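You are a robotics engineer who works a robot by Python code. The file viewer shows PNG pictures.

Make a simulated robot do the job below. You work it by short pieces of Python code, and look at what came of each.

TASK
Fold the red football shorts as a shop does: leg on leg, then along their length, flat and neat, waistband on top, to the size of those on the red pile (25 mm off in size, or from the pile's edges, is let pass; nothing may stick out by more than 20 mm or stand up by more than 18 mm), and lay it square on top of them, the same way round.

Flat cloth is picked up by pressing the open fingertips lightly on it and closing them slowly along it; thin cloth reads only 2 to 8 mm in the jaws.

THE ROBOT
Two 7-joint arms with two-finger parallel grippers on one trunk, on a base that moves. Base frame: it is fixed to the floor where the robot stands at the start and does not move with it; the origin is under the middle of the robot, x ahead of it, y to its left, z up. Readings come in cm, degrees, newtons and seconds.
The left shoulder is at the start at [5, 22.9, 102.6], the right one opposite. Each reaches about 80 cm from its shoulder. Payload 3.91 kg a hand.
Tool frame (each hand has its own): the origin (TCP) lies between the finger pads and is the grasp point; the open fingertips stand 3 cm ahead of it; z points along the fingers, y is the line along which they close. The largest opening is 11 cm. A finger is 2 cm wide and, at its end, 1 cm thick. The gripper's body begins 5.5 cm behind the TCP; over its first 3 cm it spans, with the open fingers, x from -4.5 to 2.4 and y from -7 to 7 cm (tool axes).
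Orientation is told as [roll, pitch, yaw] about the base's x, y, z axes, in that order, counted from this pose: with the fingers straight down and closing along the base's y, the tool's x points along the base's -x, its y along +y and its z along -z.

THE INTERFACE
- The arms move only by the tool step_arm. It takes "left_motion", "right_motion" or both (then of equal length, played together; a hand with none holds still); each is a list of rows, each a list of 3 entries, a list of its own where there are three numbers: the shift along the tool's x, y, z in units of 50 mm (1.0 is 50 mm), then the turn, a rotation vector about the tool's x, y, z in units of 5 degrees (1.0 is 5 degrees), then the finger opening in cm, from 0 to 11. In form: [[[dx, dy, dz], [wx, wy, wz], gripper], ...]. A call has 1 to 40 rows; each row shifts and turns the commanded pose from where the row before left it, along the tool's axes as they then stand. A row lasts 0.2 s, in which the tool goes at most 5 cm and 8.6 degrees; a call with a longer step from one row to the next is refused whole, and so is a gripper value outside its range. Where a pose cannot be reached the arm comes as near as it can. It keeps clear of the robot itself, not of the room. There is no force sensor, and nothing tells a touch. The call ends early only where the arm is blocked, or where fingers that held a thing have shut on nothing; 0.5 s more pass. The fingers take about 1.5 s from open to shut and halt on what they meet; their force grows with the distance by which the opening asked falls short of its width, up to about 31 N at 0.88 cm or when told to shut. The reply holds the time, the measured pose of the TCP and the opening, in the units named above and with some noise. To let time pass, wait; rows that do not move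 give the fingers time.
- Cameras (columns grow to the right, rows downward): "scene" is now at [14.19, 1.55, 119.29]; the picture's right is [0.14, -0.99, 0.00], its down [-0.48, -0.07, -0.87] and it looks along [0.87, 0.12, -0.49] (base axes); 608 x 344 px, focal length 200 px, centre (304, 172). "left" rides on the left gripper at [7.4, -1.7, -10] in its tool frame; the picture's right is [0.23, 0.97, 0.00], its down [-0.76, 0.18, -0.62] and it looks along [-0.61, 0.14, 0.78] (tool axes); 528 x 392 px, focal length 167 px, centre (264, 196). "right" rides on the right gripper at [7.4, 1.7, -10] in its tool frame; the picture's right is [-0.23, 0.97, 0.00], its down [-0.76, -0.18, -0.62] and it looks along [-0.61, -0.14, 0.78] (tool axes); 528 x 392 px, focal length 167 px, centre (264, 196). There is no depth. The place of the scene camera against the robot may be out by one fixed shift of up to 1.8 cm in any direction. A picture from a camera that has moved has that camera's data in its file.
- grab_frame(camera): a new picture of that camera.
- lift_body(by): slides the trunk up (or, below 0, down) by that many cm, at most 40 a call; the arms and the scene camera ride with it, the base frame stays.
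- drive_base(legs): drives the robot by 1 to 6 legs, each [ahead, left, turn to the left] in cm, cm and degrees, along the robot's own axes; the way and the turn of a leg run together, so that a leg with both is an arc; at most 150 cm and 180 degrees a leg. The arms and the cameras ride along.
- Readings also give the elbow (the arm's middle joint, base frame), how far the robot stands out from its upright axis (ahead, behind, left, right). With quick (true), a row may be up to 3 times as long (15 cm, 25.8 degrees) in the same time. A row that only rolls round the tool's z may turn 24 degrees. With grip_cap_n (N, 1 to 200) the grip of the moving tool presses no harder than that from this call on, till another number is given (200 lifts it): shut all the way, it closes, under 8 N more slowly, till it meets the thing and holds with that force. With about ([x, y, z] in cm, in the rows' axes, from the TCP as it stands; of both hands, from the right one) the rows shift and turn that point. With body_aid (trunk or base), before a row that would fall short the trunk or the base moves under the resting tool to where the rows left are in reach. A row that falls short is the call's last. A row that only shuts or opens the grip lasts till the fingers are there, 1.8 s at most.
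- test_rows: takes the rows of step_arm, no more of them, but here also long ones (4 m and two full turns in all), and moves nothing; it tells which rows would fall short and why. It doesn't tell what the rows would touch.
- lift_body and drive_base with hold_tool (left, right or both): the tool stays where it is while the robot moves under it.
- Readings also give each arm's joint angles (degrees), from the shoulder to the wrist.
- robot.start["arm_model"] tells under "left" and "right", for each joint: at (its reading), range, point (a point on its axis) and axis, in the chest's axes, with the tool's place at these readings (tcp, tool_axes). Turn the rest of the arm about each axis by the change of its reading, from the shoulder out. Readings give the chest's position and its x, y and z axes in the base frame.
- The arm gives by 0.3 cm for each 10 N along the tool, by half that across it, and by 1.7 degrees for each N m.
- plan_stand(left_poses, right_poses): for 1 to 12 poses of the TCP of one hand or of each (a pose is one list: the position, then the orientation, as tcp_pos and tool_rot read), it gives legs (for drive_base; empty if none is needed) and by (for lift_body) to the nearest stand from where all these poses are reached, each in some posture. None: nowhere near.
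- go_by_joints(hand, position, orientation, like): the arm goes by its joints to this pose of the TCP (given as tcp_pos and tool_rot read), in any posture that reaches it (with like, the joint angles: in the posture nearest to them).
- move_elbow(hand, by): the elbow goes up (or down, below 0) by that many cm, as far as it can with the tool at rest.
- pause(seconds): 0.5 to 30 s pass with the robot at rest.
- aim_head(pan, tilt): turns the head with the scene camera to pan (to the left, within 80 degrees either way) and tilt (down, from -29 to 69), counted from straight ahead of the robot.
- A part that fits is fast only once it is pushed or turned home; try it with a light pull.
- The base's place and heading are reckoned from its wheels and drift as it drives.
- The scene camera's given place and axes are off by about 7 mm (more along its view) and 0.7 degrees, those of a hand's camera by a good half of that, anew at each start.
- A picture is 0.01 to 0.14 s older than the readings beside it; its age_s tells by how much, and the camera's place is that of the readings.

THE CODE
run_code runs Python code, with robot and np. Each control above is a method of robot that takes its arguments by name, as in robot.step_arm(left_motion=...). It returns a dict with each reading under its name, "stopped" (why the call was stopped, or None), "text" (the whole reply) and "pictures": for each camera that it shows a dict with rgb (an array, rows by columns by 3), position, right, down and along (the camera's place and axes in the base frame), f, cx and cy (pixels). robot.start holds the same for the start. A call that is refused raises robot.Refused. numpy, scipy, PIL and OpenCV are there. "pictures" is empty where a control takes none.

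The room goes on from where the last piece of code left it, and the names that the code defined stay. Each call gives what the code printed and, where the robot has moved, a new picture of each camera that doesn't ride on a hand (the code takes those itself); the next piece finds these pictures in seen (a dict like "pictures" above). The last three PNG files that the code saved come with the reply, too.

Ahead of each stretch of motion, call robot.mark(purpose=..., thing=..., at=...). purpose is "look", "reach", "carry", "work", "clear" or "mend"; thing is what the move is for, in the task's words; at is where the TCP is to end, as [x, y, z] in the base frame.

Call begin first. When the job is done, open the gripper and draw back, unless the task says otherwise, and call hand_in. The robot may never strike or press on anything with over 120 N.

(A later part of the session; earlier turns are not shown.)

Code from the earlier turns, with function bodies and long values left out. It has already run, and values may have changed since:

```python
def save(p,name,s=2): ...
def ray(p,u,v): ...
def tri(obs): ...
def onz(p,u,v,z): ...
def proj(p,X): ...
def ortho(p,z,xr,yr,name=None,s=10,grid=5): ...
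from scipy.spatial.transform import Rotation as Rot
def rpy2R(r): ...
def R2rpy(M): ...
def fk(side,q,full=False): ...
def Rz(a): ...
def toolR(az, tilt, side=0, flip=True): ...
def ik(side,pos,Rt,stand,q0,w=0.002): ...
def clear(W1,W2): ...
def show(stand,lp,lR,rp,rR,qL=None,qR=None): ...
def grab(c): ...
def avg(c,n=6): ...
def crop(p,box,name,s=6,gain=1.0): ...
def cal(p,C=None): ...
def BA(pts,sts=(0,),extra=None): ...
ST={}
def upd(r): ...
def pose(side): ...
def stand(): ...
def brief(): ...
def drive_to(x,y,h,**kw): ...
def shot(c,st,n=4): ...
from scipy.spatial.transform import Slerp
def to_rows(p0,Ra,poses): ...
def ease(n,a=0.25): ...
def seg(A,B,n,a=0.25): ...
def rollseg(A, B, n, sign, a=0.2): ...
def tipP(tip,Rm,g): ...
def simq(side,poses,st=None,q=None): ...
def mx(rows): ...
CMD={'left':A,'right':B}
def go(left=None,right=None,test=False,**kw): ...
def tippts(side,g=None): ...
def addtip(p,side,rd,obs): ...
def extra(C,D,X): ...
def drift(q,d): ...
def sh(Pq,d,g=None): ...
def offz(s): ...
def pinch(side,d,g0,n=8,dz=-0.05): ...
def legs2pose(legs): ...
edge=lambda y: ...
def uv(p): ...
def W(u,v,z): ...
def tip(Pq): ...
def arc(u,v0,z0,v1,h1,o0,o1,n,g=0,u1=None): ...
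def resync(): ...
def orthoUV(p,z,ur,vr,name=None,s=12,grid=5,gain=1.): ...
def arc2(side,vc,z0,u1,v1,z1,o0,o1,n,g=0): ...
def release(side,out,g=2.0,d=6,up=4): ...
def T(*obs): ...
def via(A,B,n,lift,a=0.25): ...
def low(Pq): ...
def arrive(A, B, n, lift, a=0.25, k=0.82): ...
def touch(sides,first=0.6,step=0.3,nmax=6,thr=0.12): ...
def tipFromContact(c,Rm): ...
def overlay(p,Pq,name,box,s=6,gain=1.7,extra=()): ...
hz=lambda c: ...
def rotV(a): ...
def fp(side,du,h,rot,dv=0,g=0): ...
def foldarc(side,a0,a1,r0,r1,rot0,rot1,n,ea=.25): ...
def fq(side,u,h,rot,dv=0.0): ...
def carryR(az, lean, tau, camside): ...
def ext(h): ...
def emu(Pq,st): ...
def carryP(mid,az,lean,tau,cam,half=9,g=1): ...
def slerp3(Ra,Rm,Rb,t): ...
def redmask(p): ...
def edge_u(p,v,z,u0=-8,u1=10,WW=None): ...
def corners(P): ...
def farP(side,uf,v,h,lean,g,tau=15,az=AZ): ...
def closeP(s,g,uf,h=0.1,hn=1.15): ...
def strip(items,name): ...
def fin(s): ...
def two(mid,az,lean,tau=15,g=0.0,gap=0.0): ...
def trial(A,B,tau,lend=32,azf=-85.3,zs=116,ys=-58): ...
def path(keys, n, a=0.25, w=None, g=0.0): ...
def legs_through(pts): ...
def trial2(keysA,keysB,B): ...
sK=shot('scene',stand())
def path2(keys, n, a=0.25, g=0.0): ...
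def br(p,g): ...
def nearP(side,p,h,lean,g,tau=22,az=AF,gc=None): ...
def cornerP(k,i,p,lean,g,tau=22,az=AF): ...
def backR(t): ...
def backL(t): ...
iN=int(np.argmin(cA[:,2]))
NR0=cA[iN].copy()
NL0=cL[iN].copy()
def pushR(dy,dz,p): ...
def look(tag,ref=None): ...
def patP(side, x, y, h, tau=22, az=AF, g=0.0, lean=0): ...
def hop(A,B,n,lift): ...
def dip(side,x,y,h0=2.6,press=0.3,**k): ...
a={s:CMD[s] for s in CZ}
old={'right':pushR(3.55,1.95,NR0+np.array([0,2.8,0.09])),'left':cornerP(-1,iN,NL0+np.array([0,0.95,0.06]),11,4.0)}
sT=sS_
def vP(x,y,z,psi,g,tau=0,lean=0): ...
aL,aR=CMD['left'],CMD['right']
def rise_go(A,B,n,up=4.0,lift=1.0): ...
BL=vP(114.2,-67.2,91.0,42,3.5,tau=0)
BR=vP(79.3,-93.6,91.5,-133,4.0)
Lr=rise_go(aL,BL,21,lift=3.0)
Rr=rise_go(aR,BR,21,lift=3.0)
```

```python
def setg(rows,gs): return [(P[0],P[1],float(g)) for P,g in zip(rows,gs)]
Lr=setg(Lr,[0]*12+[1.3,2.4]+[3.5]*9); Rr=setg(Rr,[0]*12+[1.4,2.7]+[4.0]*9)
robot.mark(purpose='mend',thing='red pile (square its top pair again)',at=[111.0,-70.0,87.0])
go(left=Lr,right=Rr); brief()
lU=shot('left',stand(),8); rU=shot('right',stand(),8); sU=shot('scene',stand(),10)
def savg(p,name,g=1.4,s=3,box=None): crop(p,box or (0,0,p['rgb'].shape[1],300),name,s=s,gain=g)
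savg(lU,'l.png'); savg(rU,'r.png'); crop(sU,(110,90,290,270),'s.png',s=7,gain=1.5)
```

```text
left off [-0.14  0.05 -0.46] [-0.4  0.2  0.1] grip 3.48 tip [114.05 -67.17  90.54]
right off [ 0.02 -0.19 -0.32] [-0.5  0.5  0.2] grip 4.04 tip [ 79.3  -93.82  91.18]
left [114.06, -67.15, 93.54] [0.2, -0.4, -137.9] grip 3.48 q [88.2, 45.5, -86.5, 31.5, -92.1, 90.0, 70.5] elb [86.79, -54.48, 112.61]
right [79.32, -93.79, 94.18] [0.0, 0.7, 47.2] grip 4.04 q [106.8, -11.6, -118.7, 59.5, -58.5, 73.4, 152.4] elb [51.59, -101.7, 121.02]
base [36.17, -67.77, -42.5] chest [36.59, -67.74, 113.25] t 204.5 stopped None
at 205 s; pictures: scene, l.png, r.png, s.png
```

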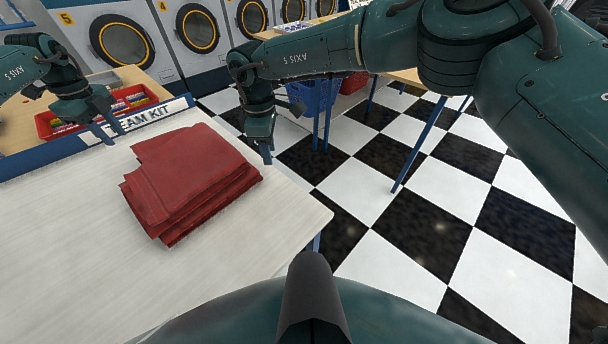

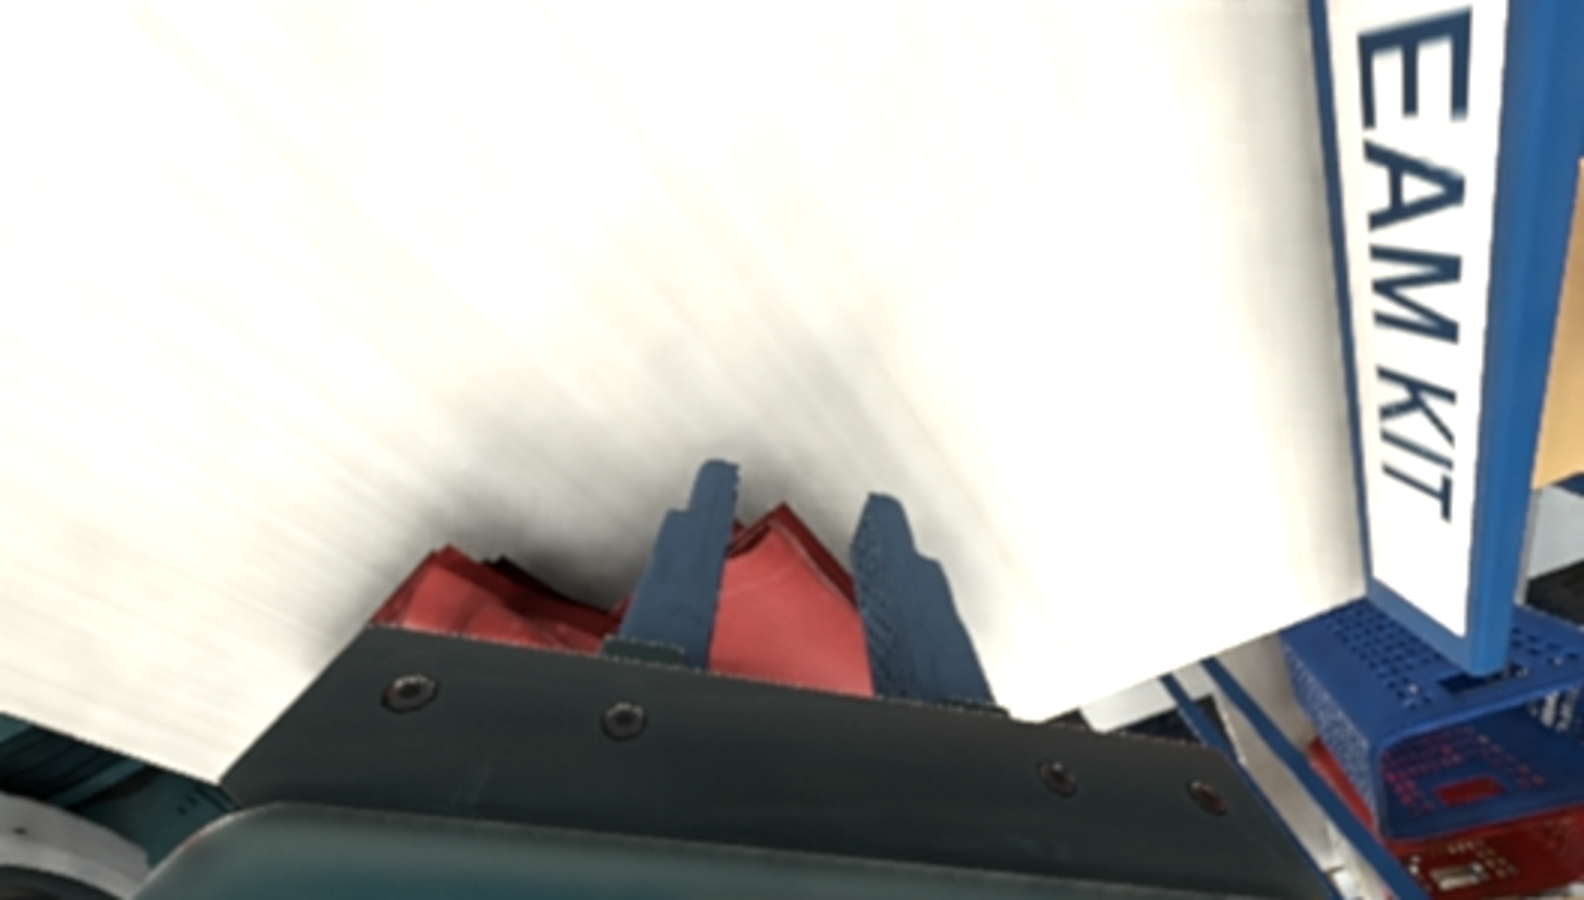

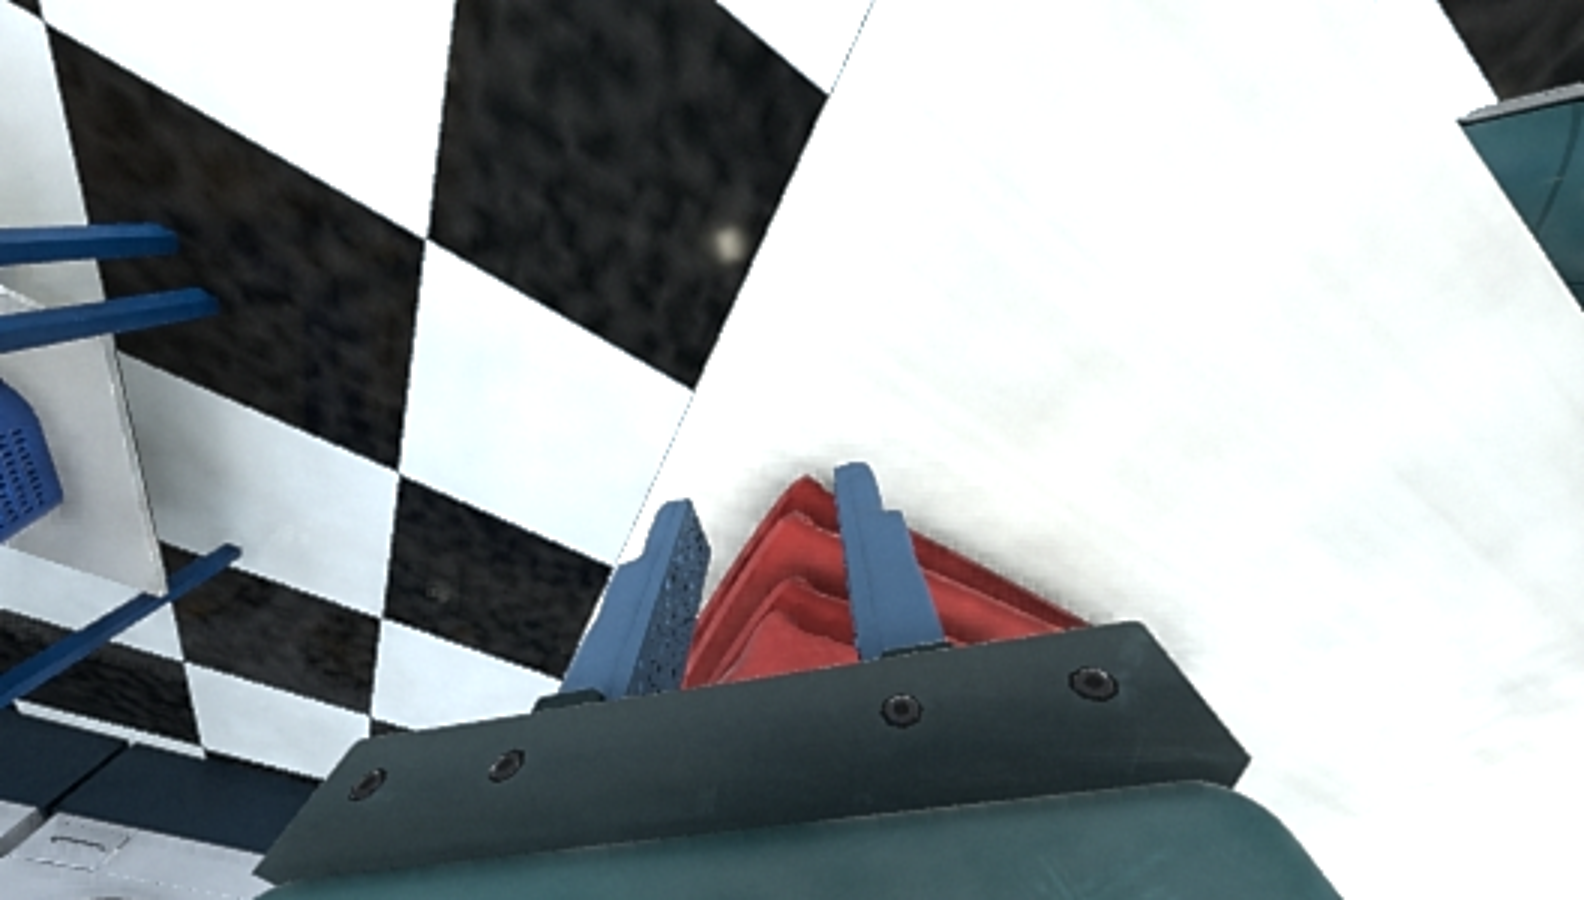

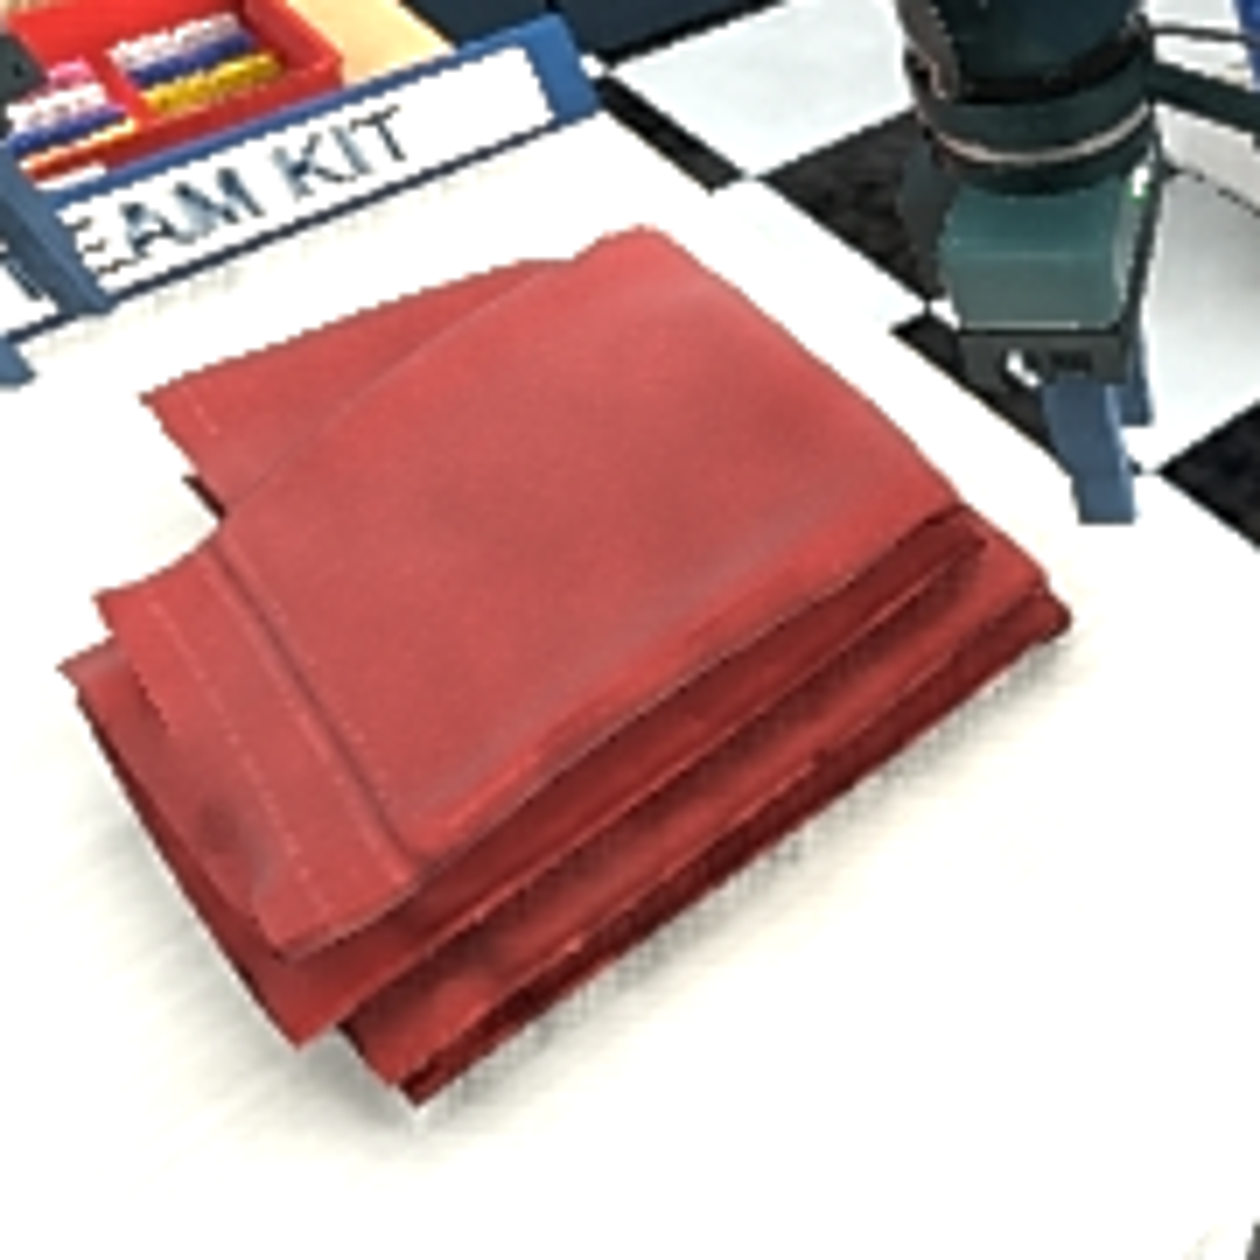

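```python
resync()
crop(lU,(120,145,300,240),'l.png',s=9,gain=1.9); crop(rU,(215,145,375,235),'r.png',s=10,gain=1.9)
strip([lambda n:ortho(br(lU,1.8),85.3,(95,120),(-82,-57),n,s=28),lambda n:ortho(br(rU,1.8),85.2,(72,97),(-100,-75),n,s=28)],'o.png')
```

```text
at 205 s; pictures: l.png, r.png, o.png
```

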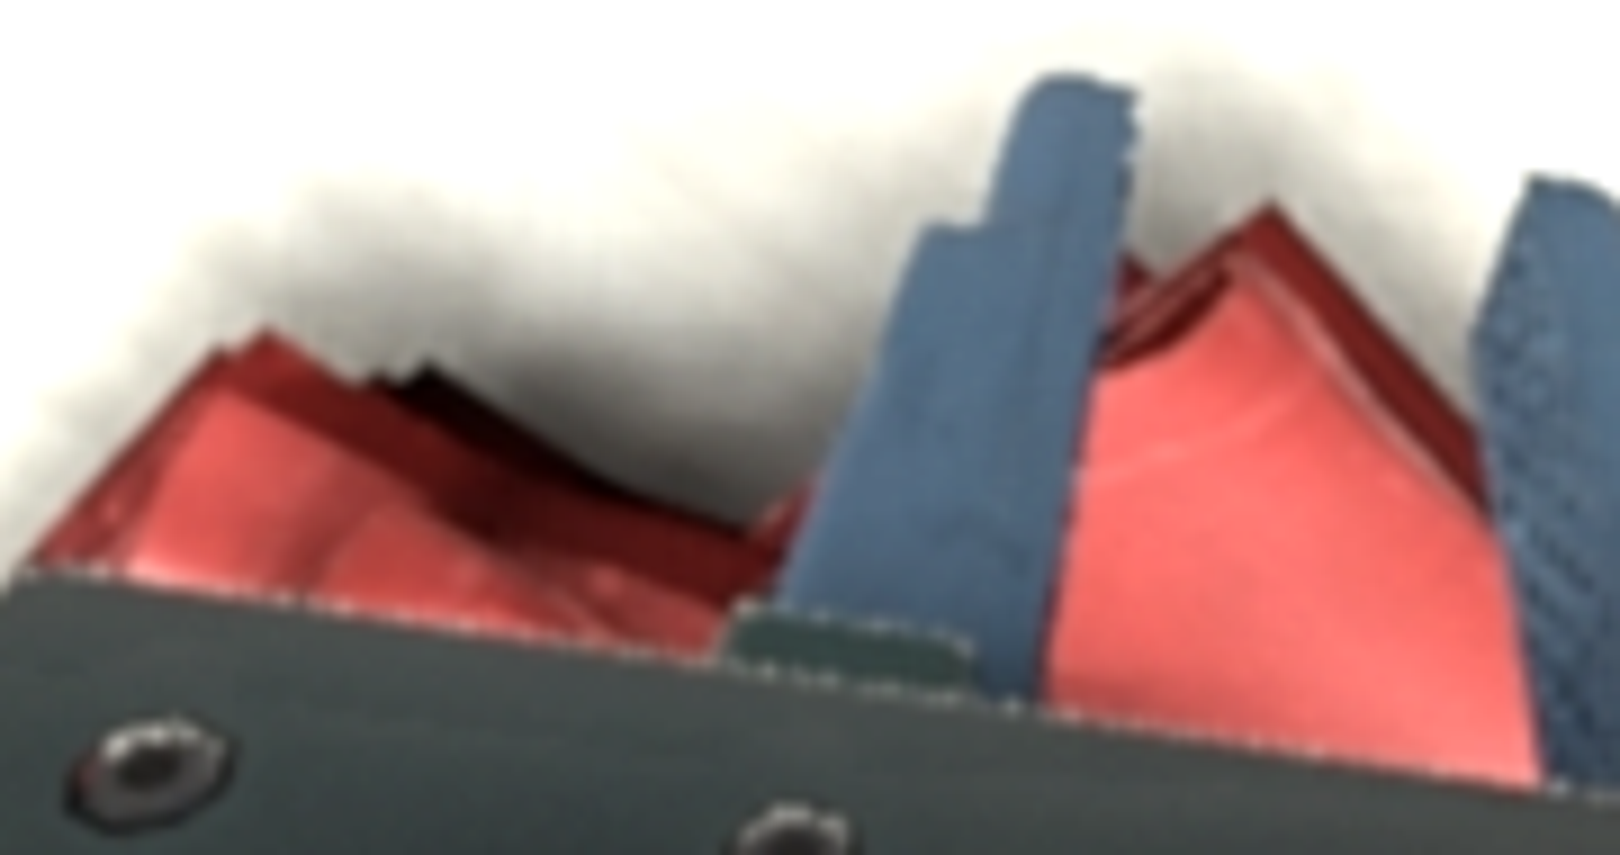

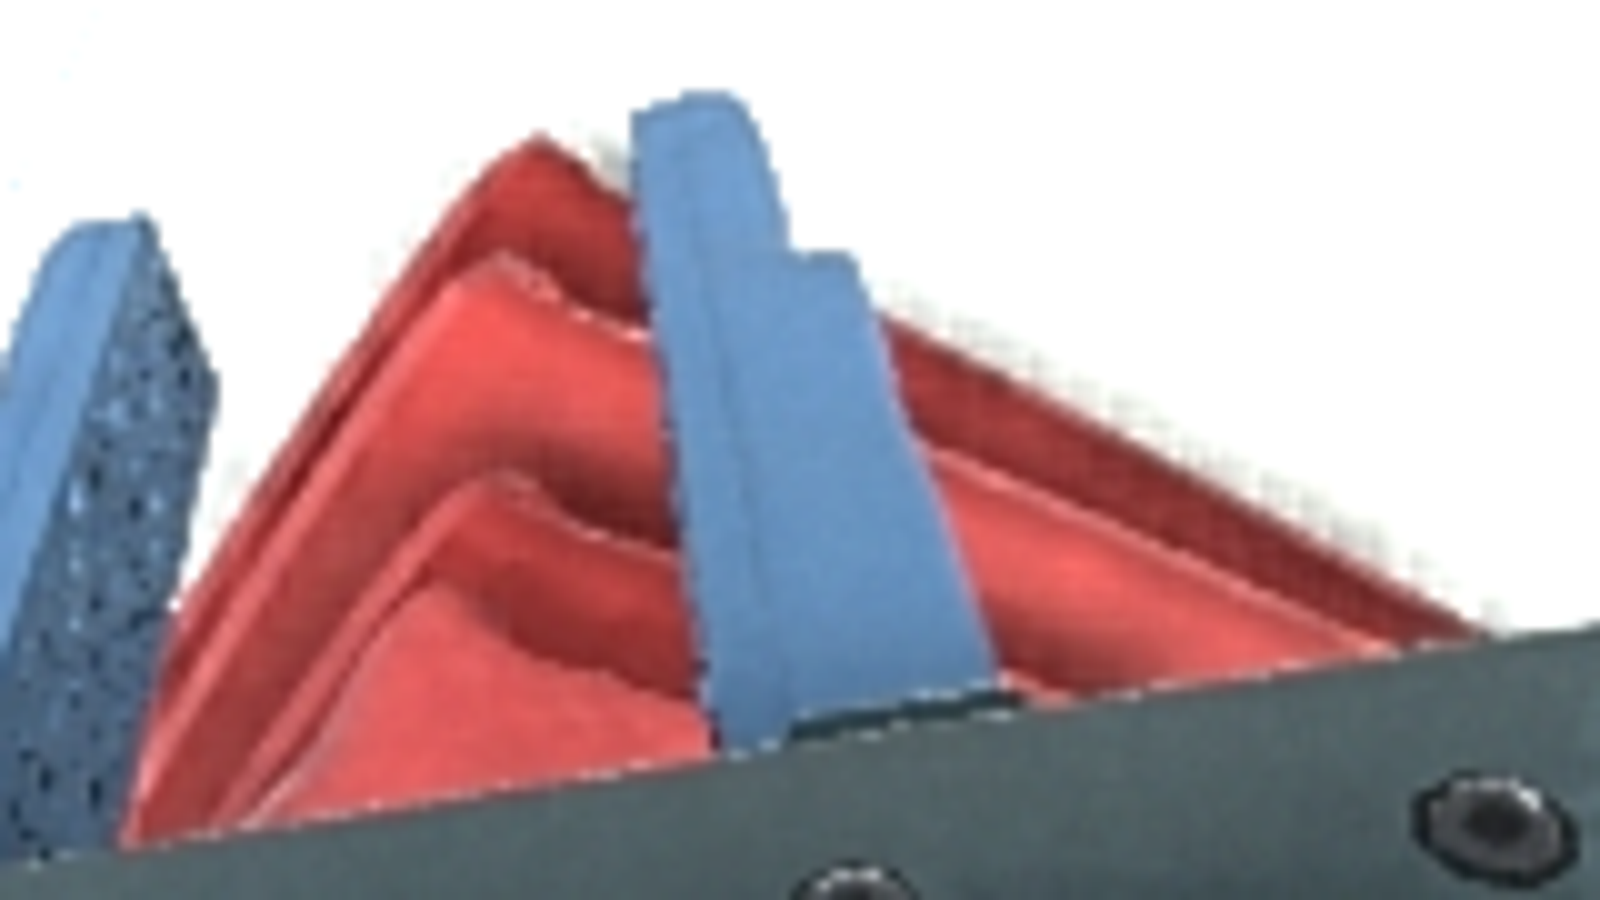

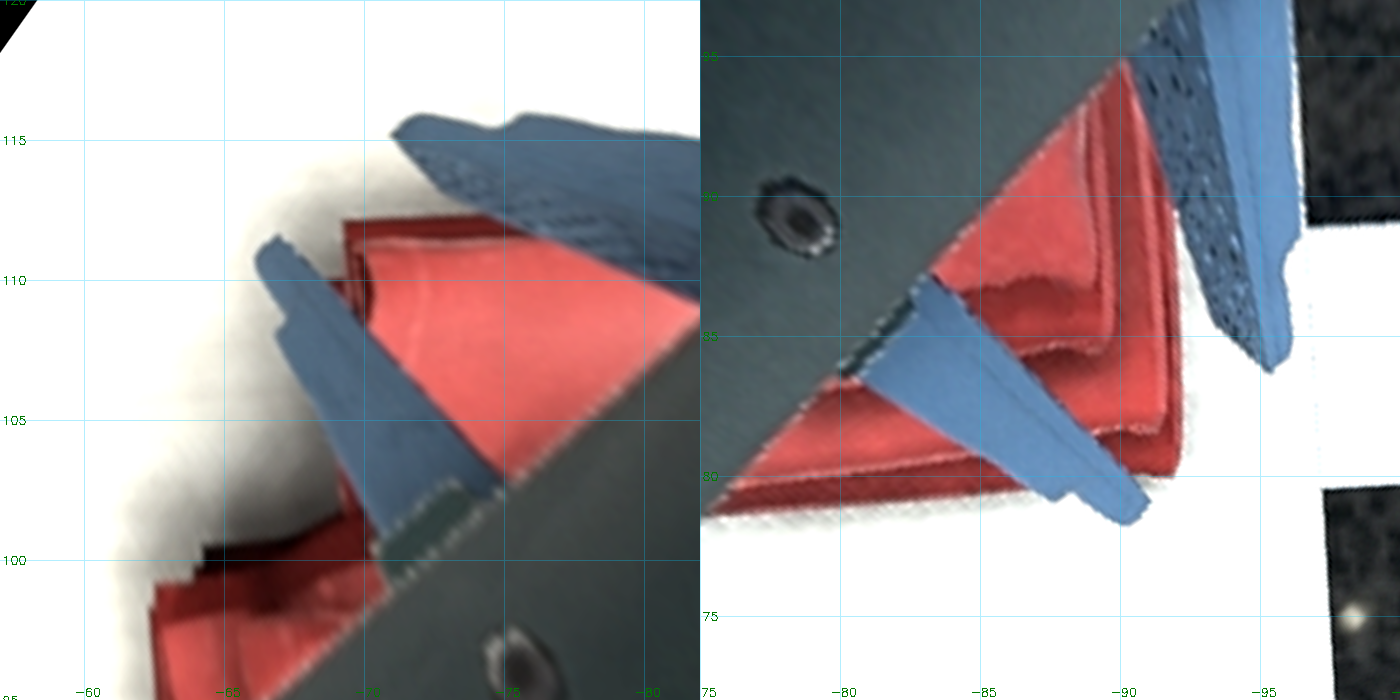

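```python
print('cloth NR',tri([(cal(sU),110+955/7,90+497/7),(cal(rU),215+43,145+58.5)]))
print('slab1 NR',tri([(cal(sU),110+987/7,90+542/7),(cal(rU),215+49,145+47.5)]))
print('slab2 NR',tri([(cal(sU),110+1046/7,90+577/7),(cal(rU),215+49.5,145+25.5)]))
print('hem',tri([(cal(sU),110+140/7,90+398/7),(cal(lU),120+1240/9,145+272/9)]))
print('band top',tri([(cal(sU),110+97/7,90+594/7),(cal(lU),120+205/9,145+392/9)]))
L1=seg(CMD['left'],vP(113.1,-68.15,84.0,42,3.5),7,0.3); R1=seg(CMD['right'],vP(79.9,-92.3,83.4,-133,4.0),7,0.3)
L2=seg(L1[-1],vP(111.75,-69.55,83.8,42,3.5),4,0.3); R2=seg(R1[-1],vP(80.95,-91.0,83.25,-133,4.0),4,0.4)
L3=seg(L2[-1],vP(110.45,-72.15,83.8,42,3.5),8,0.25); R3=[R2[-1]]*8
go(left=L1+L2+L3,right=R1+R2+R3,test=True)
go(left=L1+L2+L3,right=R1+R2+R3)
lV=shot('left',stand(),8); rV=shot('right',stand(),8); sV=shot('scene',stand(),10)
strip([lambda n:crop(lV,(120,110,380,240),n,s=4,gain=1.7),lambda n:crop(rV,(180,110,400,240),n,s=4,gain=1.7)],'l.png'); crop(sV,(110,90,290,270),'s.png',s=7,gain=1.5)
strip([lambda n:ortho(br(sV,1.6),86.1,(70,118),(-100,-55),n,s=17),lambda n:ortho(br(sK,1.6),86.1,(70,118),(-100,-55),n,s=17)],'o.png')
```

```text
cloth NR (array([ 84.49, -90.39,  88.25]), [0.04, 0.04])
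slab1 NR (array([ 83.07, -90.4 ,  87.1 ]), [0.32, 0.32])
slab2 NR (array([ 81.25, -91.62,  85.55]), [0.24, 0.24])
hem (array([112.24, -68.52,  88.16]), [0.04, 0.04])
band top (array([101.03, -63.59,  88.22]), [1.23, 1.23])
every row is in reach [(np.float64(1.4), np.float64(0.1)), (np.float64(1.6), np.float64(0.1))]
left off [0.49 0.63 0.14] [ 0.8 -0.3  0.2] grip 3.48 tip [110.96 -71.48  83.94]
right off [-0.2  -0.11  0.02] [-0.2  0.5 -0. ] grip 4.1 tip [ 80.72 -91.12  83.27]
at 209 s; pictures: scene, l.png, s.png, o.png
```

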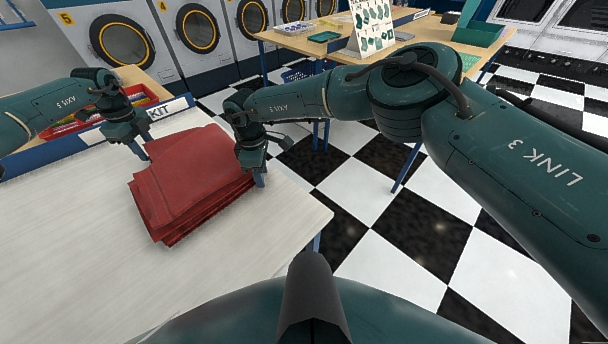

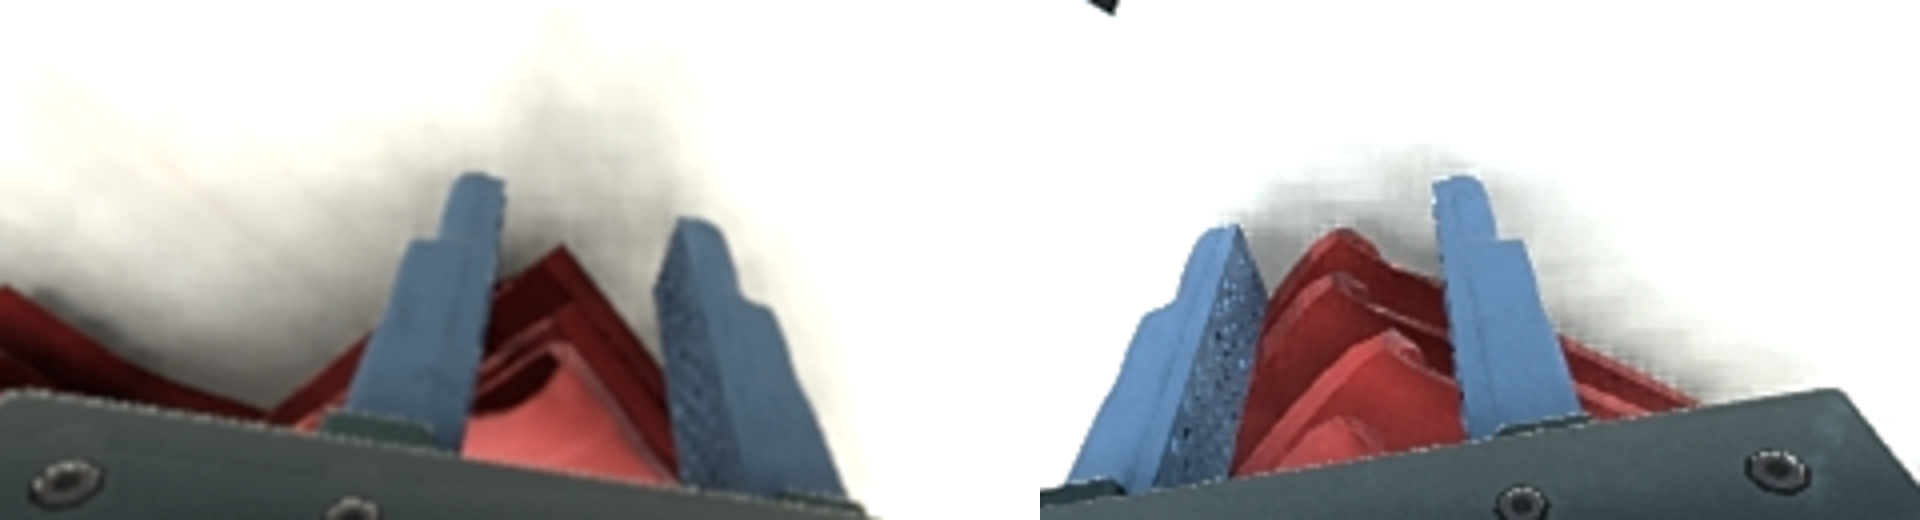

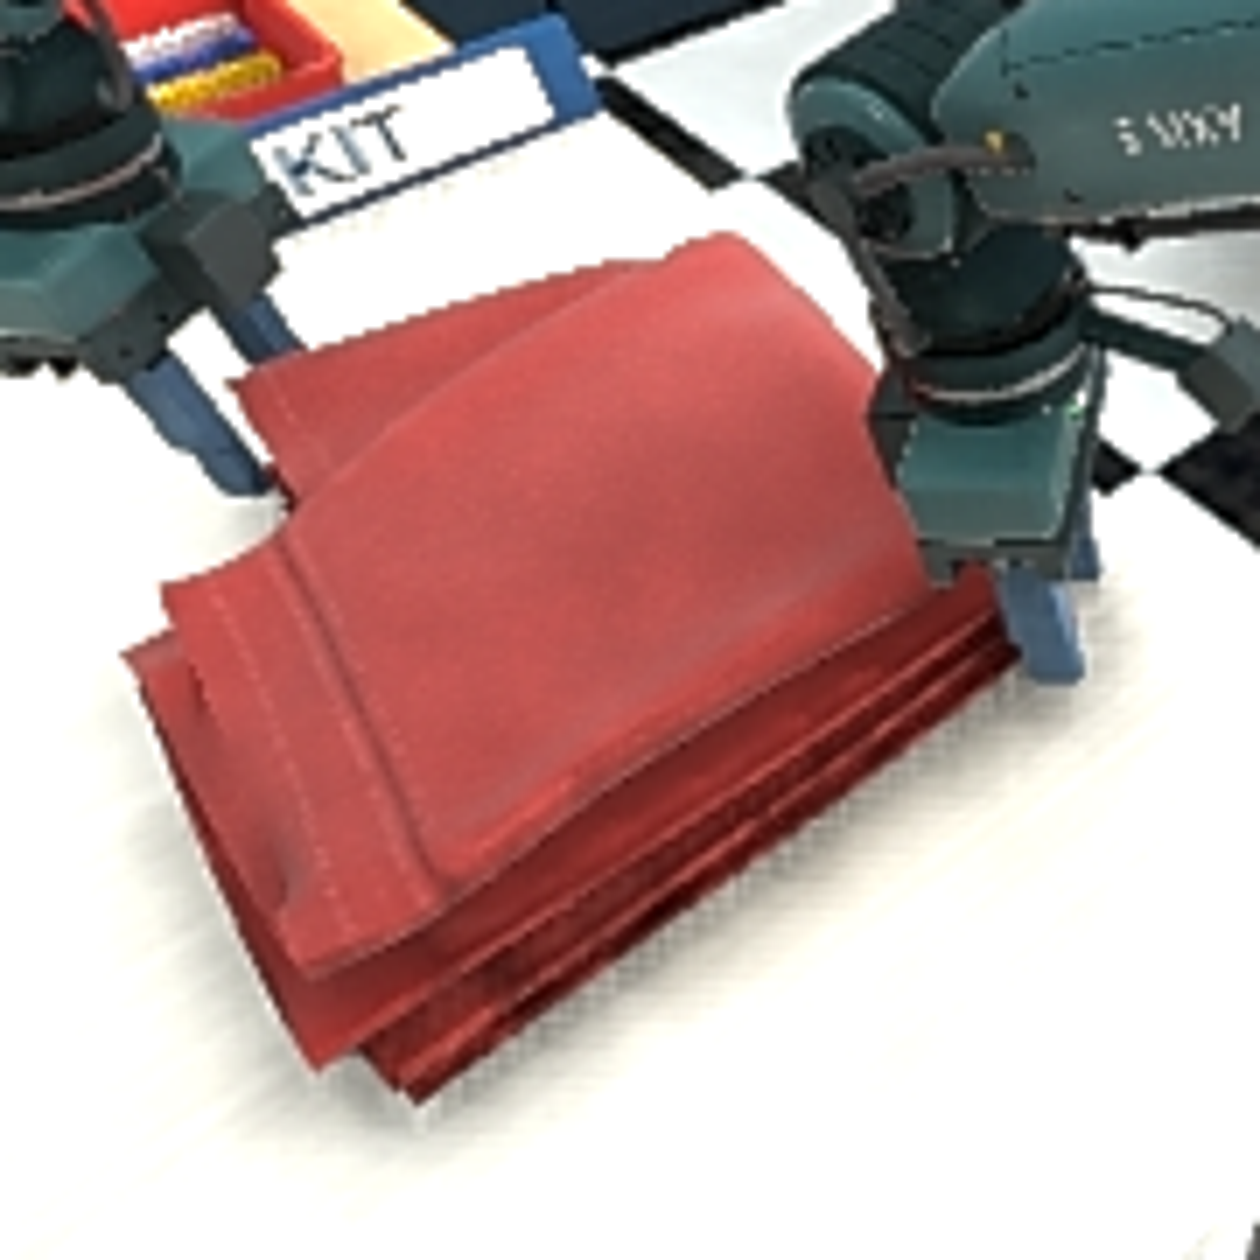

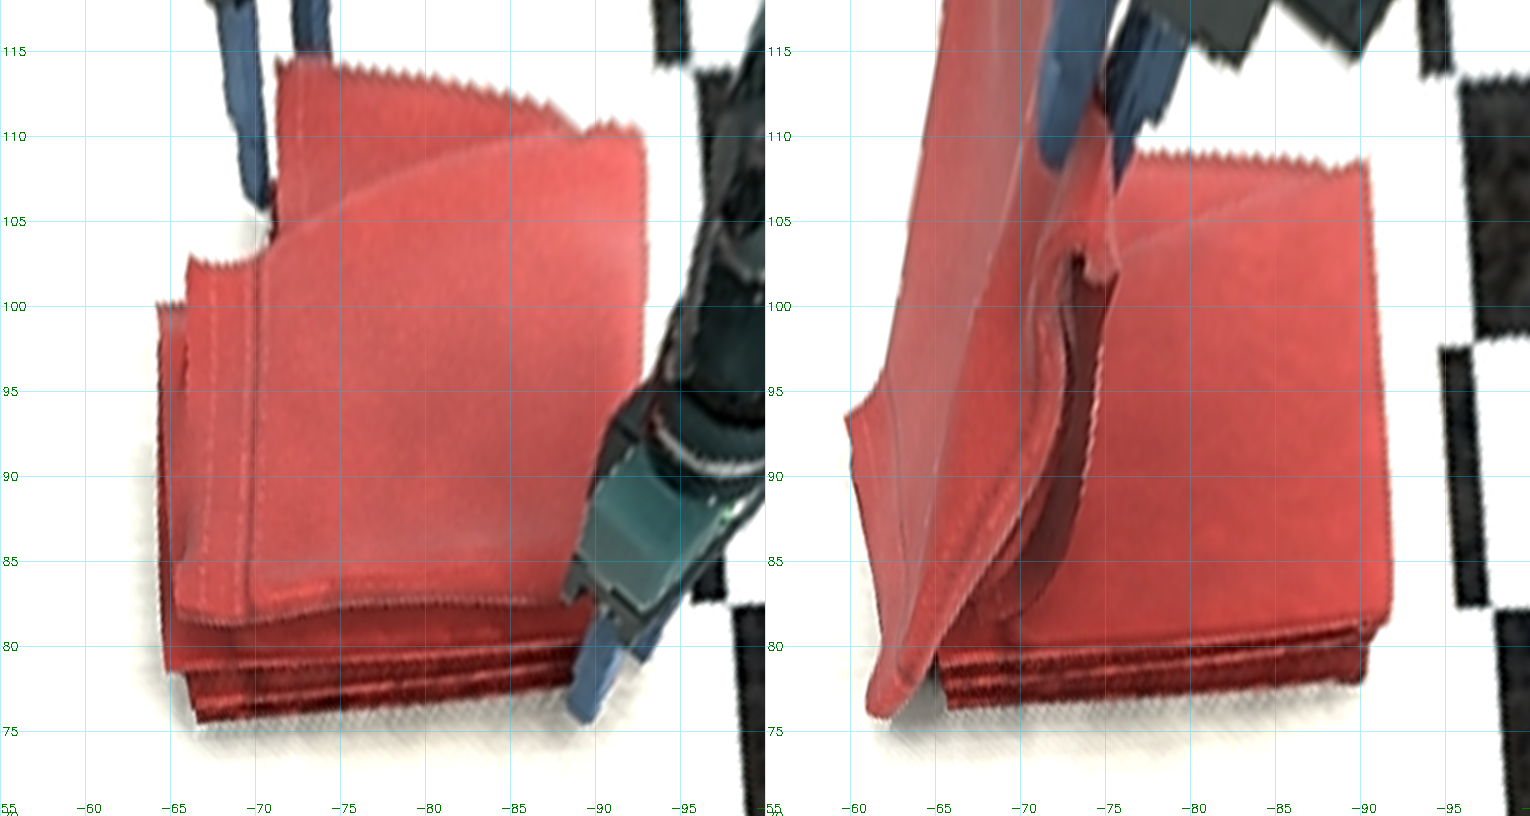

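```python
aL,aR=CMD['left'],CMD['right']
L1=[sh(aL,d) for d in ([0.4,0.55,0],[1.2,1.4,0.2],[2.0,2.2,1.2],[2.3,2.5,3.5],[2.2,2.4,6.2],[1.4,1.9,8.4])]
R1=[sh(aR,d) for d in ([-0.2,-0.2,0],[-0.7,-0.7,0.2],[-1.2,-1.2,1.2],[-1.4,-1.4,3.5],[-1.4,-1.3,6.2],[-1.2,-0.4,8.6])]
HL=vP(101.5,-75,94,4,0,tau=10); HR=vP(81.3,-78,94.5,-176,7.0)
def glide(A,B,n):
    w=np.r_[np.ones(n-3),0.8,0.5,0.2]; t=np.cumsum(w)/w.sum(); sl=Slerp([0,1],Rot.from_matrix([A[1],B[1]]))
    return [(A[0]+(B[0]-A[0])*x,sl(min(x,1)).as_matrix(),B[2]) for x in t]
L2=setg(glide(L1[-1],HL,8),[3.5,2.4,1.3,0,0,0,0,0]); R2=setg(glide(R1[-1],HR,8),[4,5,6,7,7,7,7,7])
go(left=L1+L2,right=R1+R2,test=True)
```

```text
right hand would fall short: row 9, 10, 11, 12, 13, 14 (row 9: joint 2, 7 at its end (1 is at the shoulder); short by 0.7 cm and 2.0 degrees; no clear posture reaches the last pose from here; it does with the base 7.1 cm ahead and 7.1 to the left; it does with the tool turned by [11.0, -10.0, 0.0] degrees about the base axes; with body_aid the robot looks for a place from which the rows are in reach) [(np.float64(2.7), np.float64(6.0)), (np.float64(2.7), np.float64(6.6))]
at 209 s; pictures: scene
```

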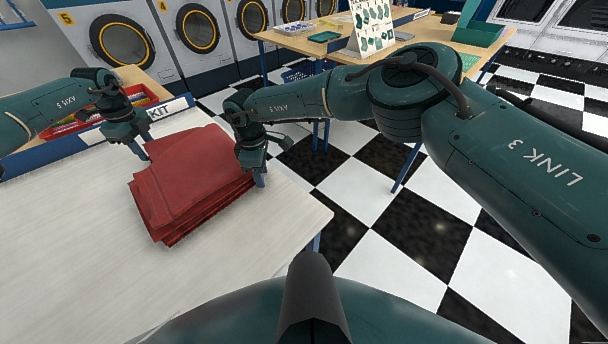

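```python
import io,contextlib
def tst(left=None,right=None):
    b=io.StringIO()
    with contextlib.redirect_stdout(b): go(left=left,right=right,test=True)
    return b.getvalue().split('[(np')[0][:170]
def wP(x,y,z,psi,g,tx=0,ty=0):
    # tool tilted so that the fingers point towards +x by tx and towards +y by ty degrees
    R=Rot.from_rotvec(np.radians([ty,-tx,0])).as_matrix()@carryR(psi-90,0,0,1)
    return tipP([x,y,z],R,g)
print(wP(0,0,0,0,0,10,0)[1][:,2].round(2),wP(0,0,0,0,0,0,10)[1][:,2].round(2))
for psi,tx,ty in ((-133,0,0),(-133,8,8),(-86,0,0),(-86,0,10),(-86,10,10),(4,0,0),(4,10,0),(4,18,0)):
    print(psi,tx,ty,tst(right=[R1[-1],wP(81,-86,94,psi,0,tx,ty),wP(81,-86,88,psi,0,tx,ty),wP(81,-80,88,psi,0,tx,ty),wP(81,-75,88,psi,0,tx,ty),wP(80.5,-70,88,psi,0,tx,ty)]))
```

```text
[ 0.17  0.   -0.98] [ 0.    0.17 -0.98]
-133 0 0 right hand would fall short: row 4, 5, 6 (row 4: joint 2 at its end (1 is at the shoulder); short by 1.6 cm and 0.0 degrees; no clear posture reaches the last pose from h
-133 8 8 right hand would fall short: row 5, 6 (row 5: joint 2, 7 at its end (1 is at the shoulder); short by 0.9 cm and 0.0 degrees; no clear posture reaches the last pose from h
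-86 0 0 right hand would fall short: row 4, 5, 6 (row 4: joint 2 at its end (1 is at the shoulder); short by 1.6 cm and 0.0 degrees; no clear posture reaches the last pose from h
-86 0 10 right hand would fall short: row 5, 6 (row 5: joint 2 at its end (1 is at the shoulder); short by 3.0 cm and 0.0 degrees; no clear posture reaches the last pose from here
-86 10 10 right hand would fall short: row 6 (row 6: joint 2 at its end (1 is at the shoulder); short by 2.2 cm and 0.0 degrees; no clear posture reaches the last pose from here; i
4 0 0 right hand would fall short: row 4, 5, 6 (row 4: joint 2 at its end (1 is at the shoulder); short by 1.6 cm and 0.0 degrees; no clear posture reaches the last pose from h
4 10 0 right hand would fall short: row 5, 6 (row 5: joint 2 at its end (1 is at the shoulder); short by 1.3 cm and 0.0 degrees; no clear posture reaches the last pose from here
4 18 0 right hand would fall short: row 6 (row 6: joint 2 at its end (1 is at the shoulder); short by 3.2 cm and 0.0 degrees; no clear posture reaches the last pose from here; i
at 209 s; pictures: scene
```

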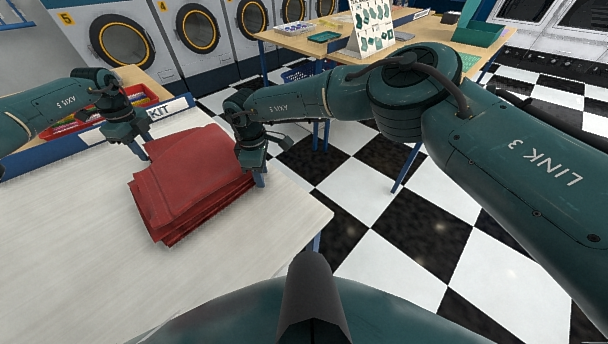

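```python
def sideP(x,y,z,head,pitch,g=4.0):
    h=np.radians(head); ax=np.array([np.sin(h),-np.cos(h),0])
    R=Rot.from_rotvec(ax*np.radians(90-pitch)).as_matrix()@carryR(head+180-90,0,0,1)
    return tipP([x,y,z],R,g)
for args in ((76,-99,93.5,50,20),(76,-99,93,45,22),(74,-98,93,42,25)):
    SP=sideP(*args); cam=SP[0]+SP[1]@[7.4,1.7,-10]
    print(args,SP[1][:,2].round(2),cam.round(1),tst(right=R1[:4]+seg(R1[3],SP,12,0.2)))
```

```text
(76, -99, 93.5, 50, 20) [ 0.6   0.72 -0.34] [  65.2 -109.2   91. ] every row is in reach 
(76, -99, 93, 45, 22) [ 0.66  0.66 -0.37] [  64.3 -108.3   91. ] every row is in reach 
(74, -98, 93, 42, 25) [ 0.67  0.61 -0.42] [  61.8 -106.7   91.8] every row is in reach
at 209 s; pictures: scene
```

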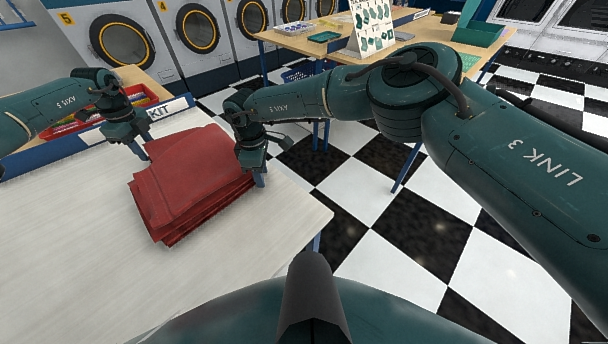

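```python
SP=sideP(76,-99,93.3,50,20)
Rr=R1[:4]+glide(R1[3],SP,11); Lr=L1+setg(glide(L1[-1],HL,9),[3.5,2.4,1.3,0,0,0,0,0,0])
print(tst(Lr,Rr))
robot.mark(purpose='clear',thing='red pile',at=[float(x) for x in SP[0]])
go(left=Lr,right=Rr); brief()
def look2(tag):
    l=shot('left',stand(),6); r=shot('right',stand(),12); s=shot('scene',stand(),10)
    globals().update({'l'+tag:l,'r'+tag:r,'s'+tag:s}); return l,r,s
l,r,s=look2('W')
save(r,'r.png'); crop(s,(110,90,290,270),'s.png',s=7,gain=1.5); savg(l,'l.png')
```

```text
every row is in reach 
left off [ 0.09 -0.06 -0.03] [ 0.4 -0.1  0.4] grip 0.0 tip [101.59 -75.04  93.97]
right off [ 0.03 -0.04  0.01] [-0.1  0.2  0.1] grip 4.04 tip [ 76.03 -99.04  93.3 ]
left [101.07, -75.1, 96.92] [-0.4, 10.1, -175.7] grip 0.0 q [93.2, 57.9, -90.2, 86.5, -98.3, 90.4, 75.0] elb [86.09, -47.81, 114.2]
right [74.22, -101.2, 94.34] [0.2, -69.8, 49.9] grip 4.04 q [69.5, 33.9, -81.5, 83.8, -40.4, 44.6, 104.0] elb [32.92, -116.61, 104.09]
base [36.17, -67.77, -42.5] chest [36.56, -67.75, 113.21] t 212.1 stopped None
at 212 s; pictures: scene, r.png, s.png, l.png
```

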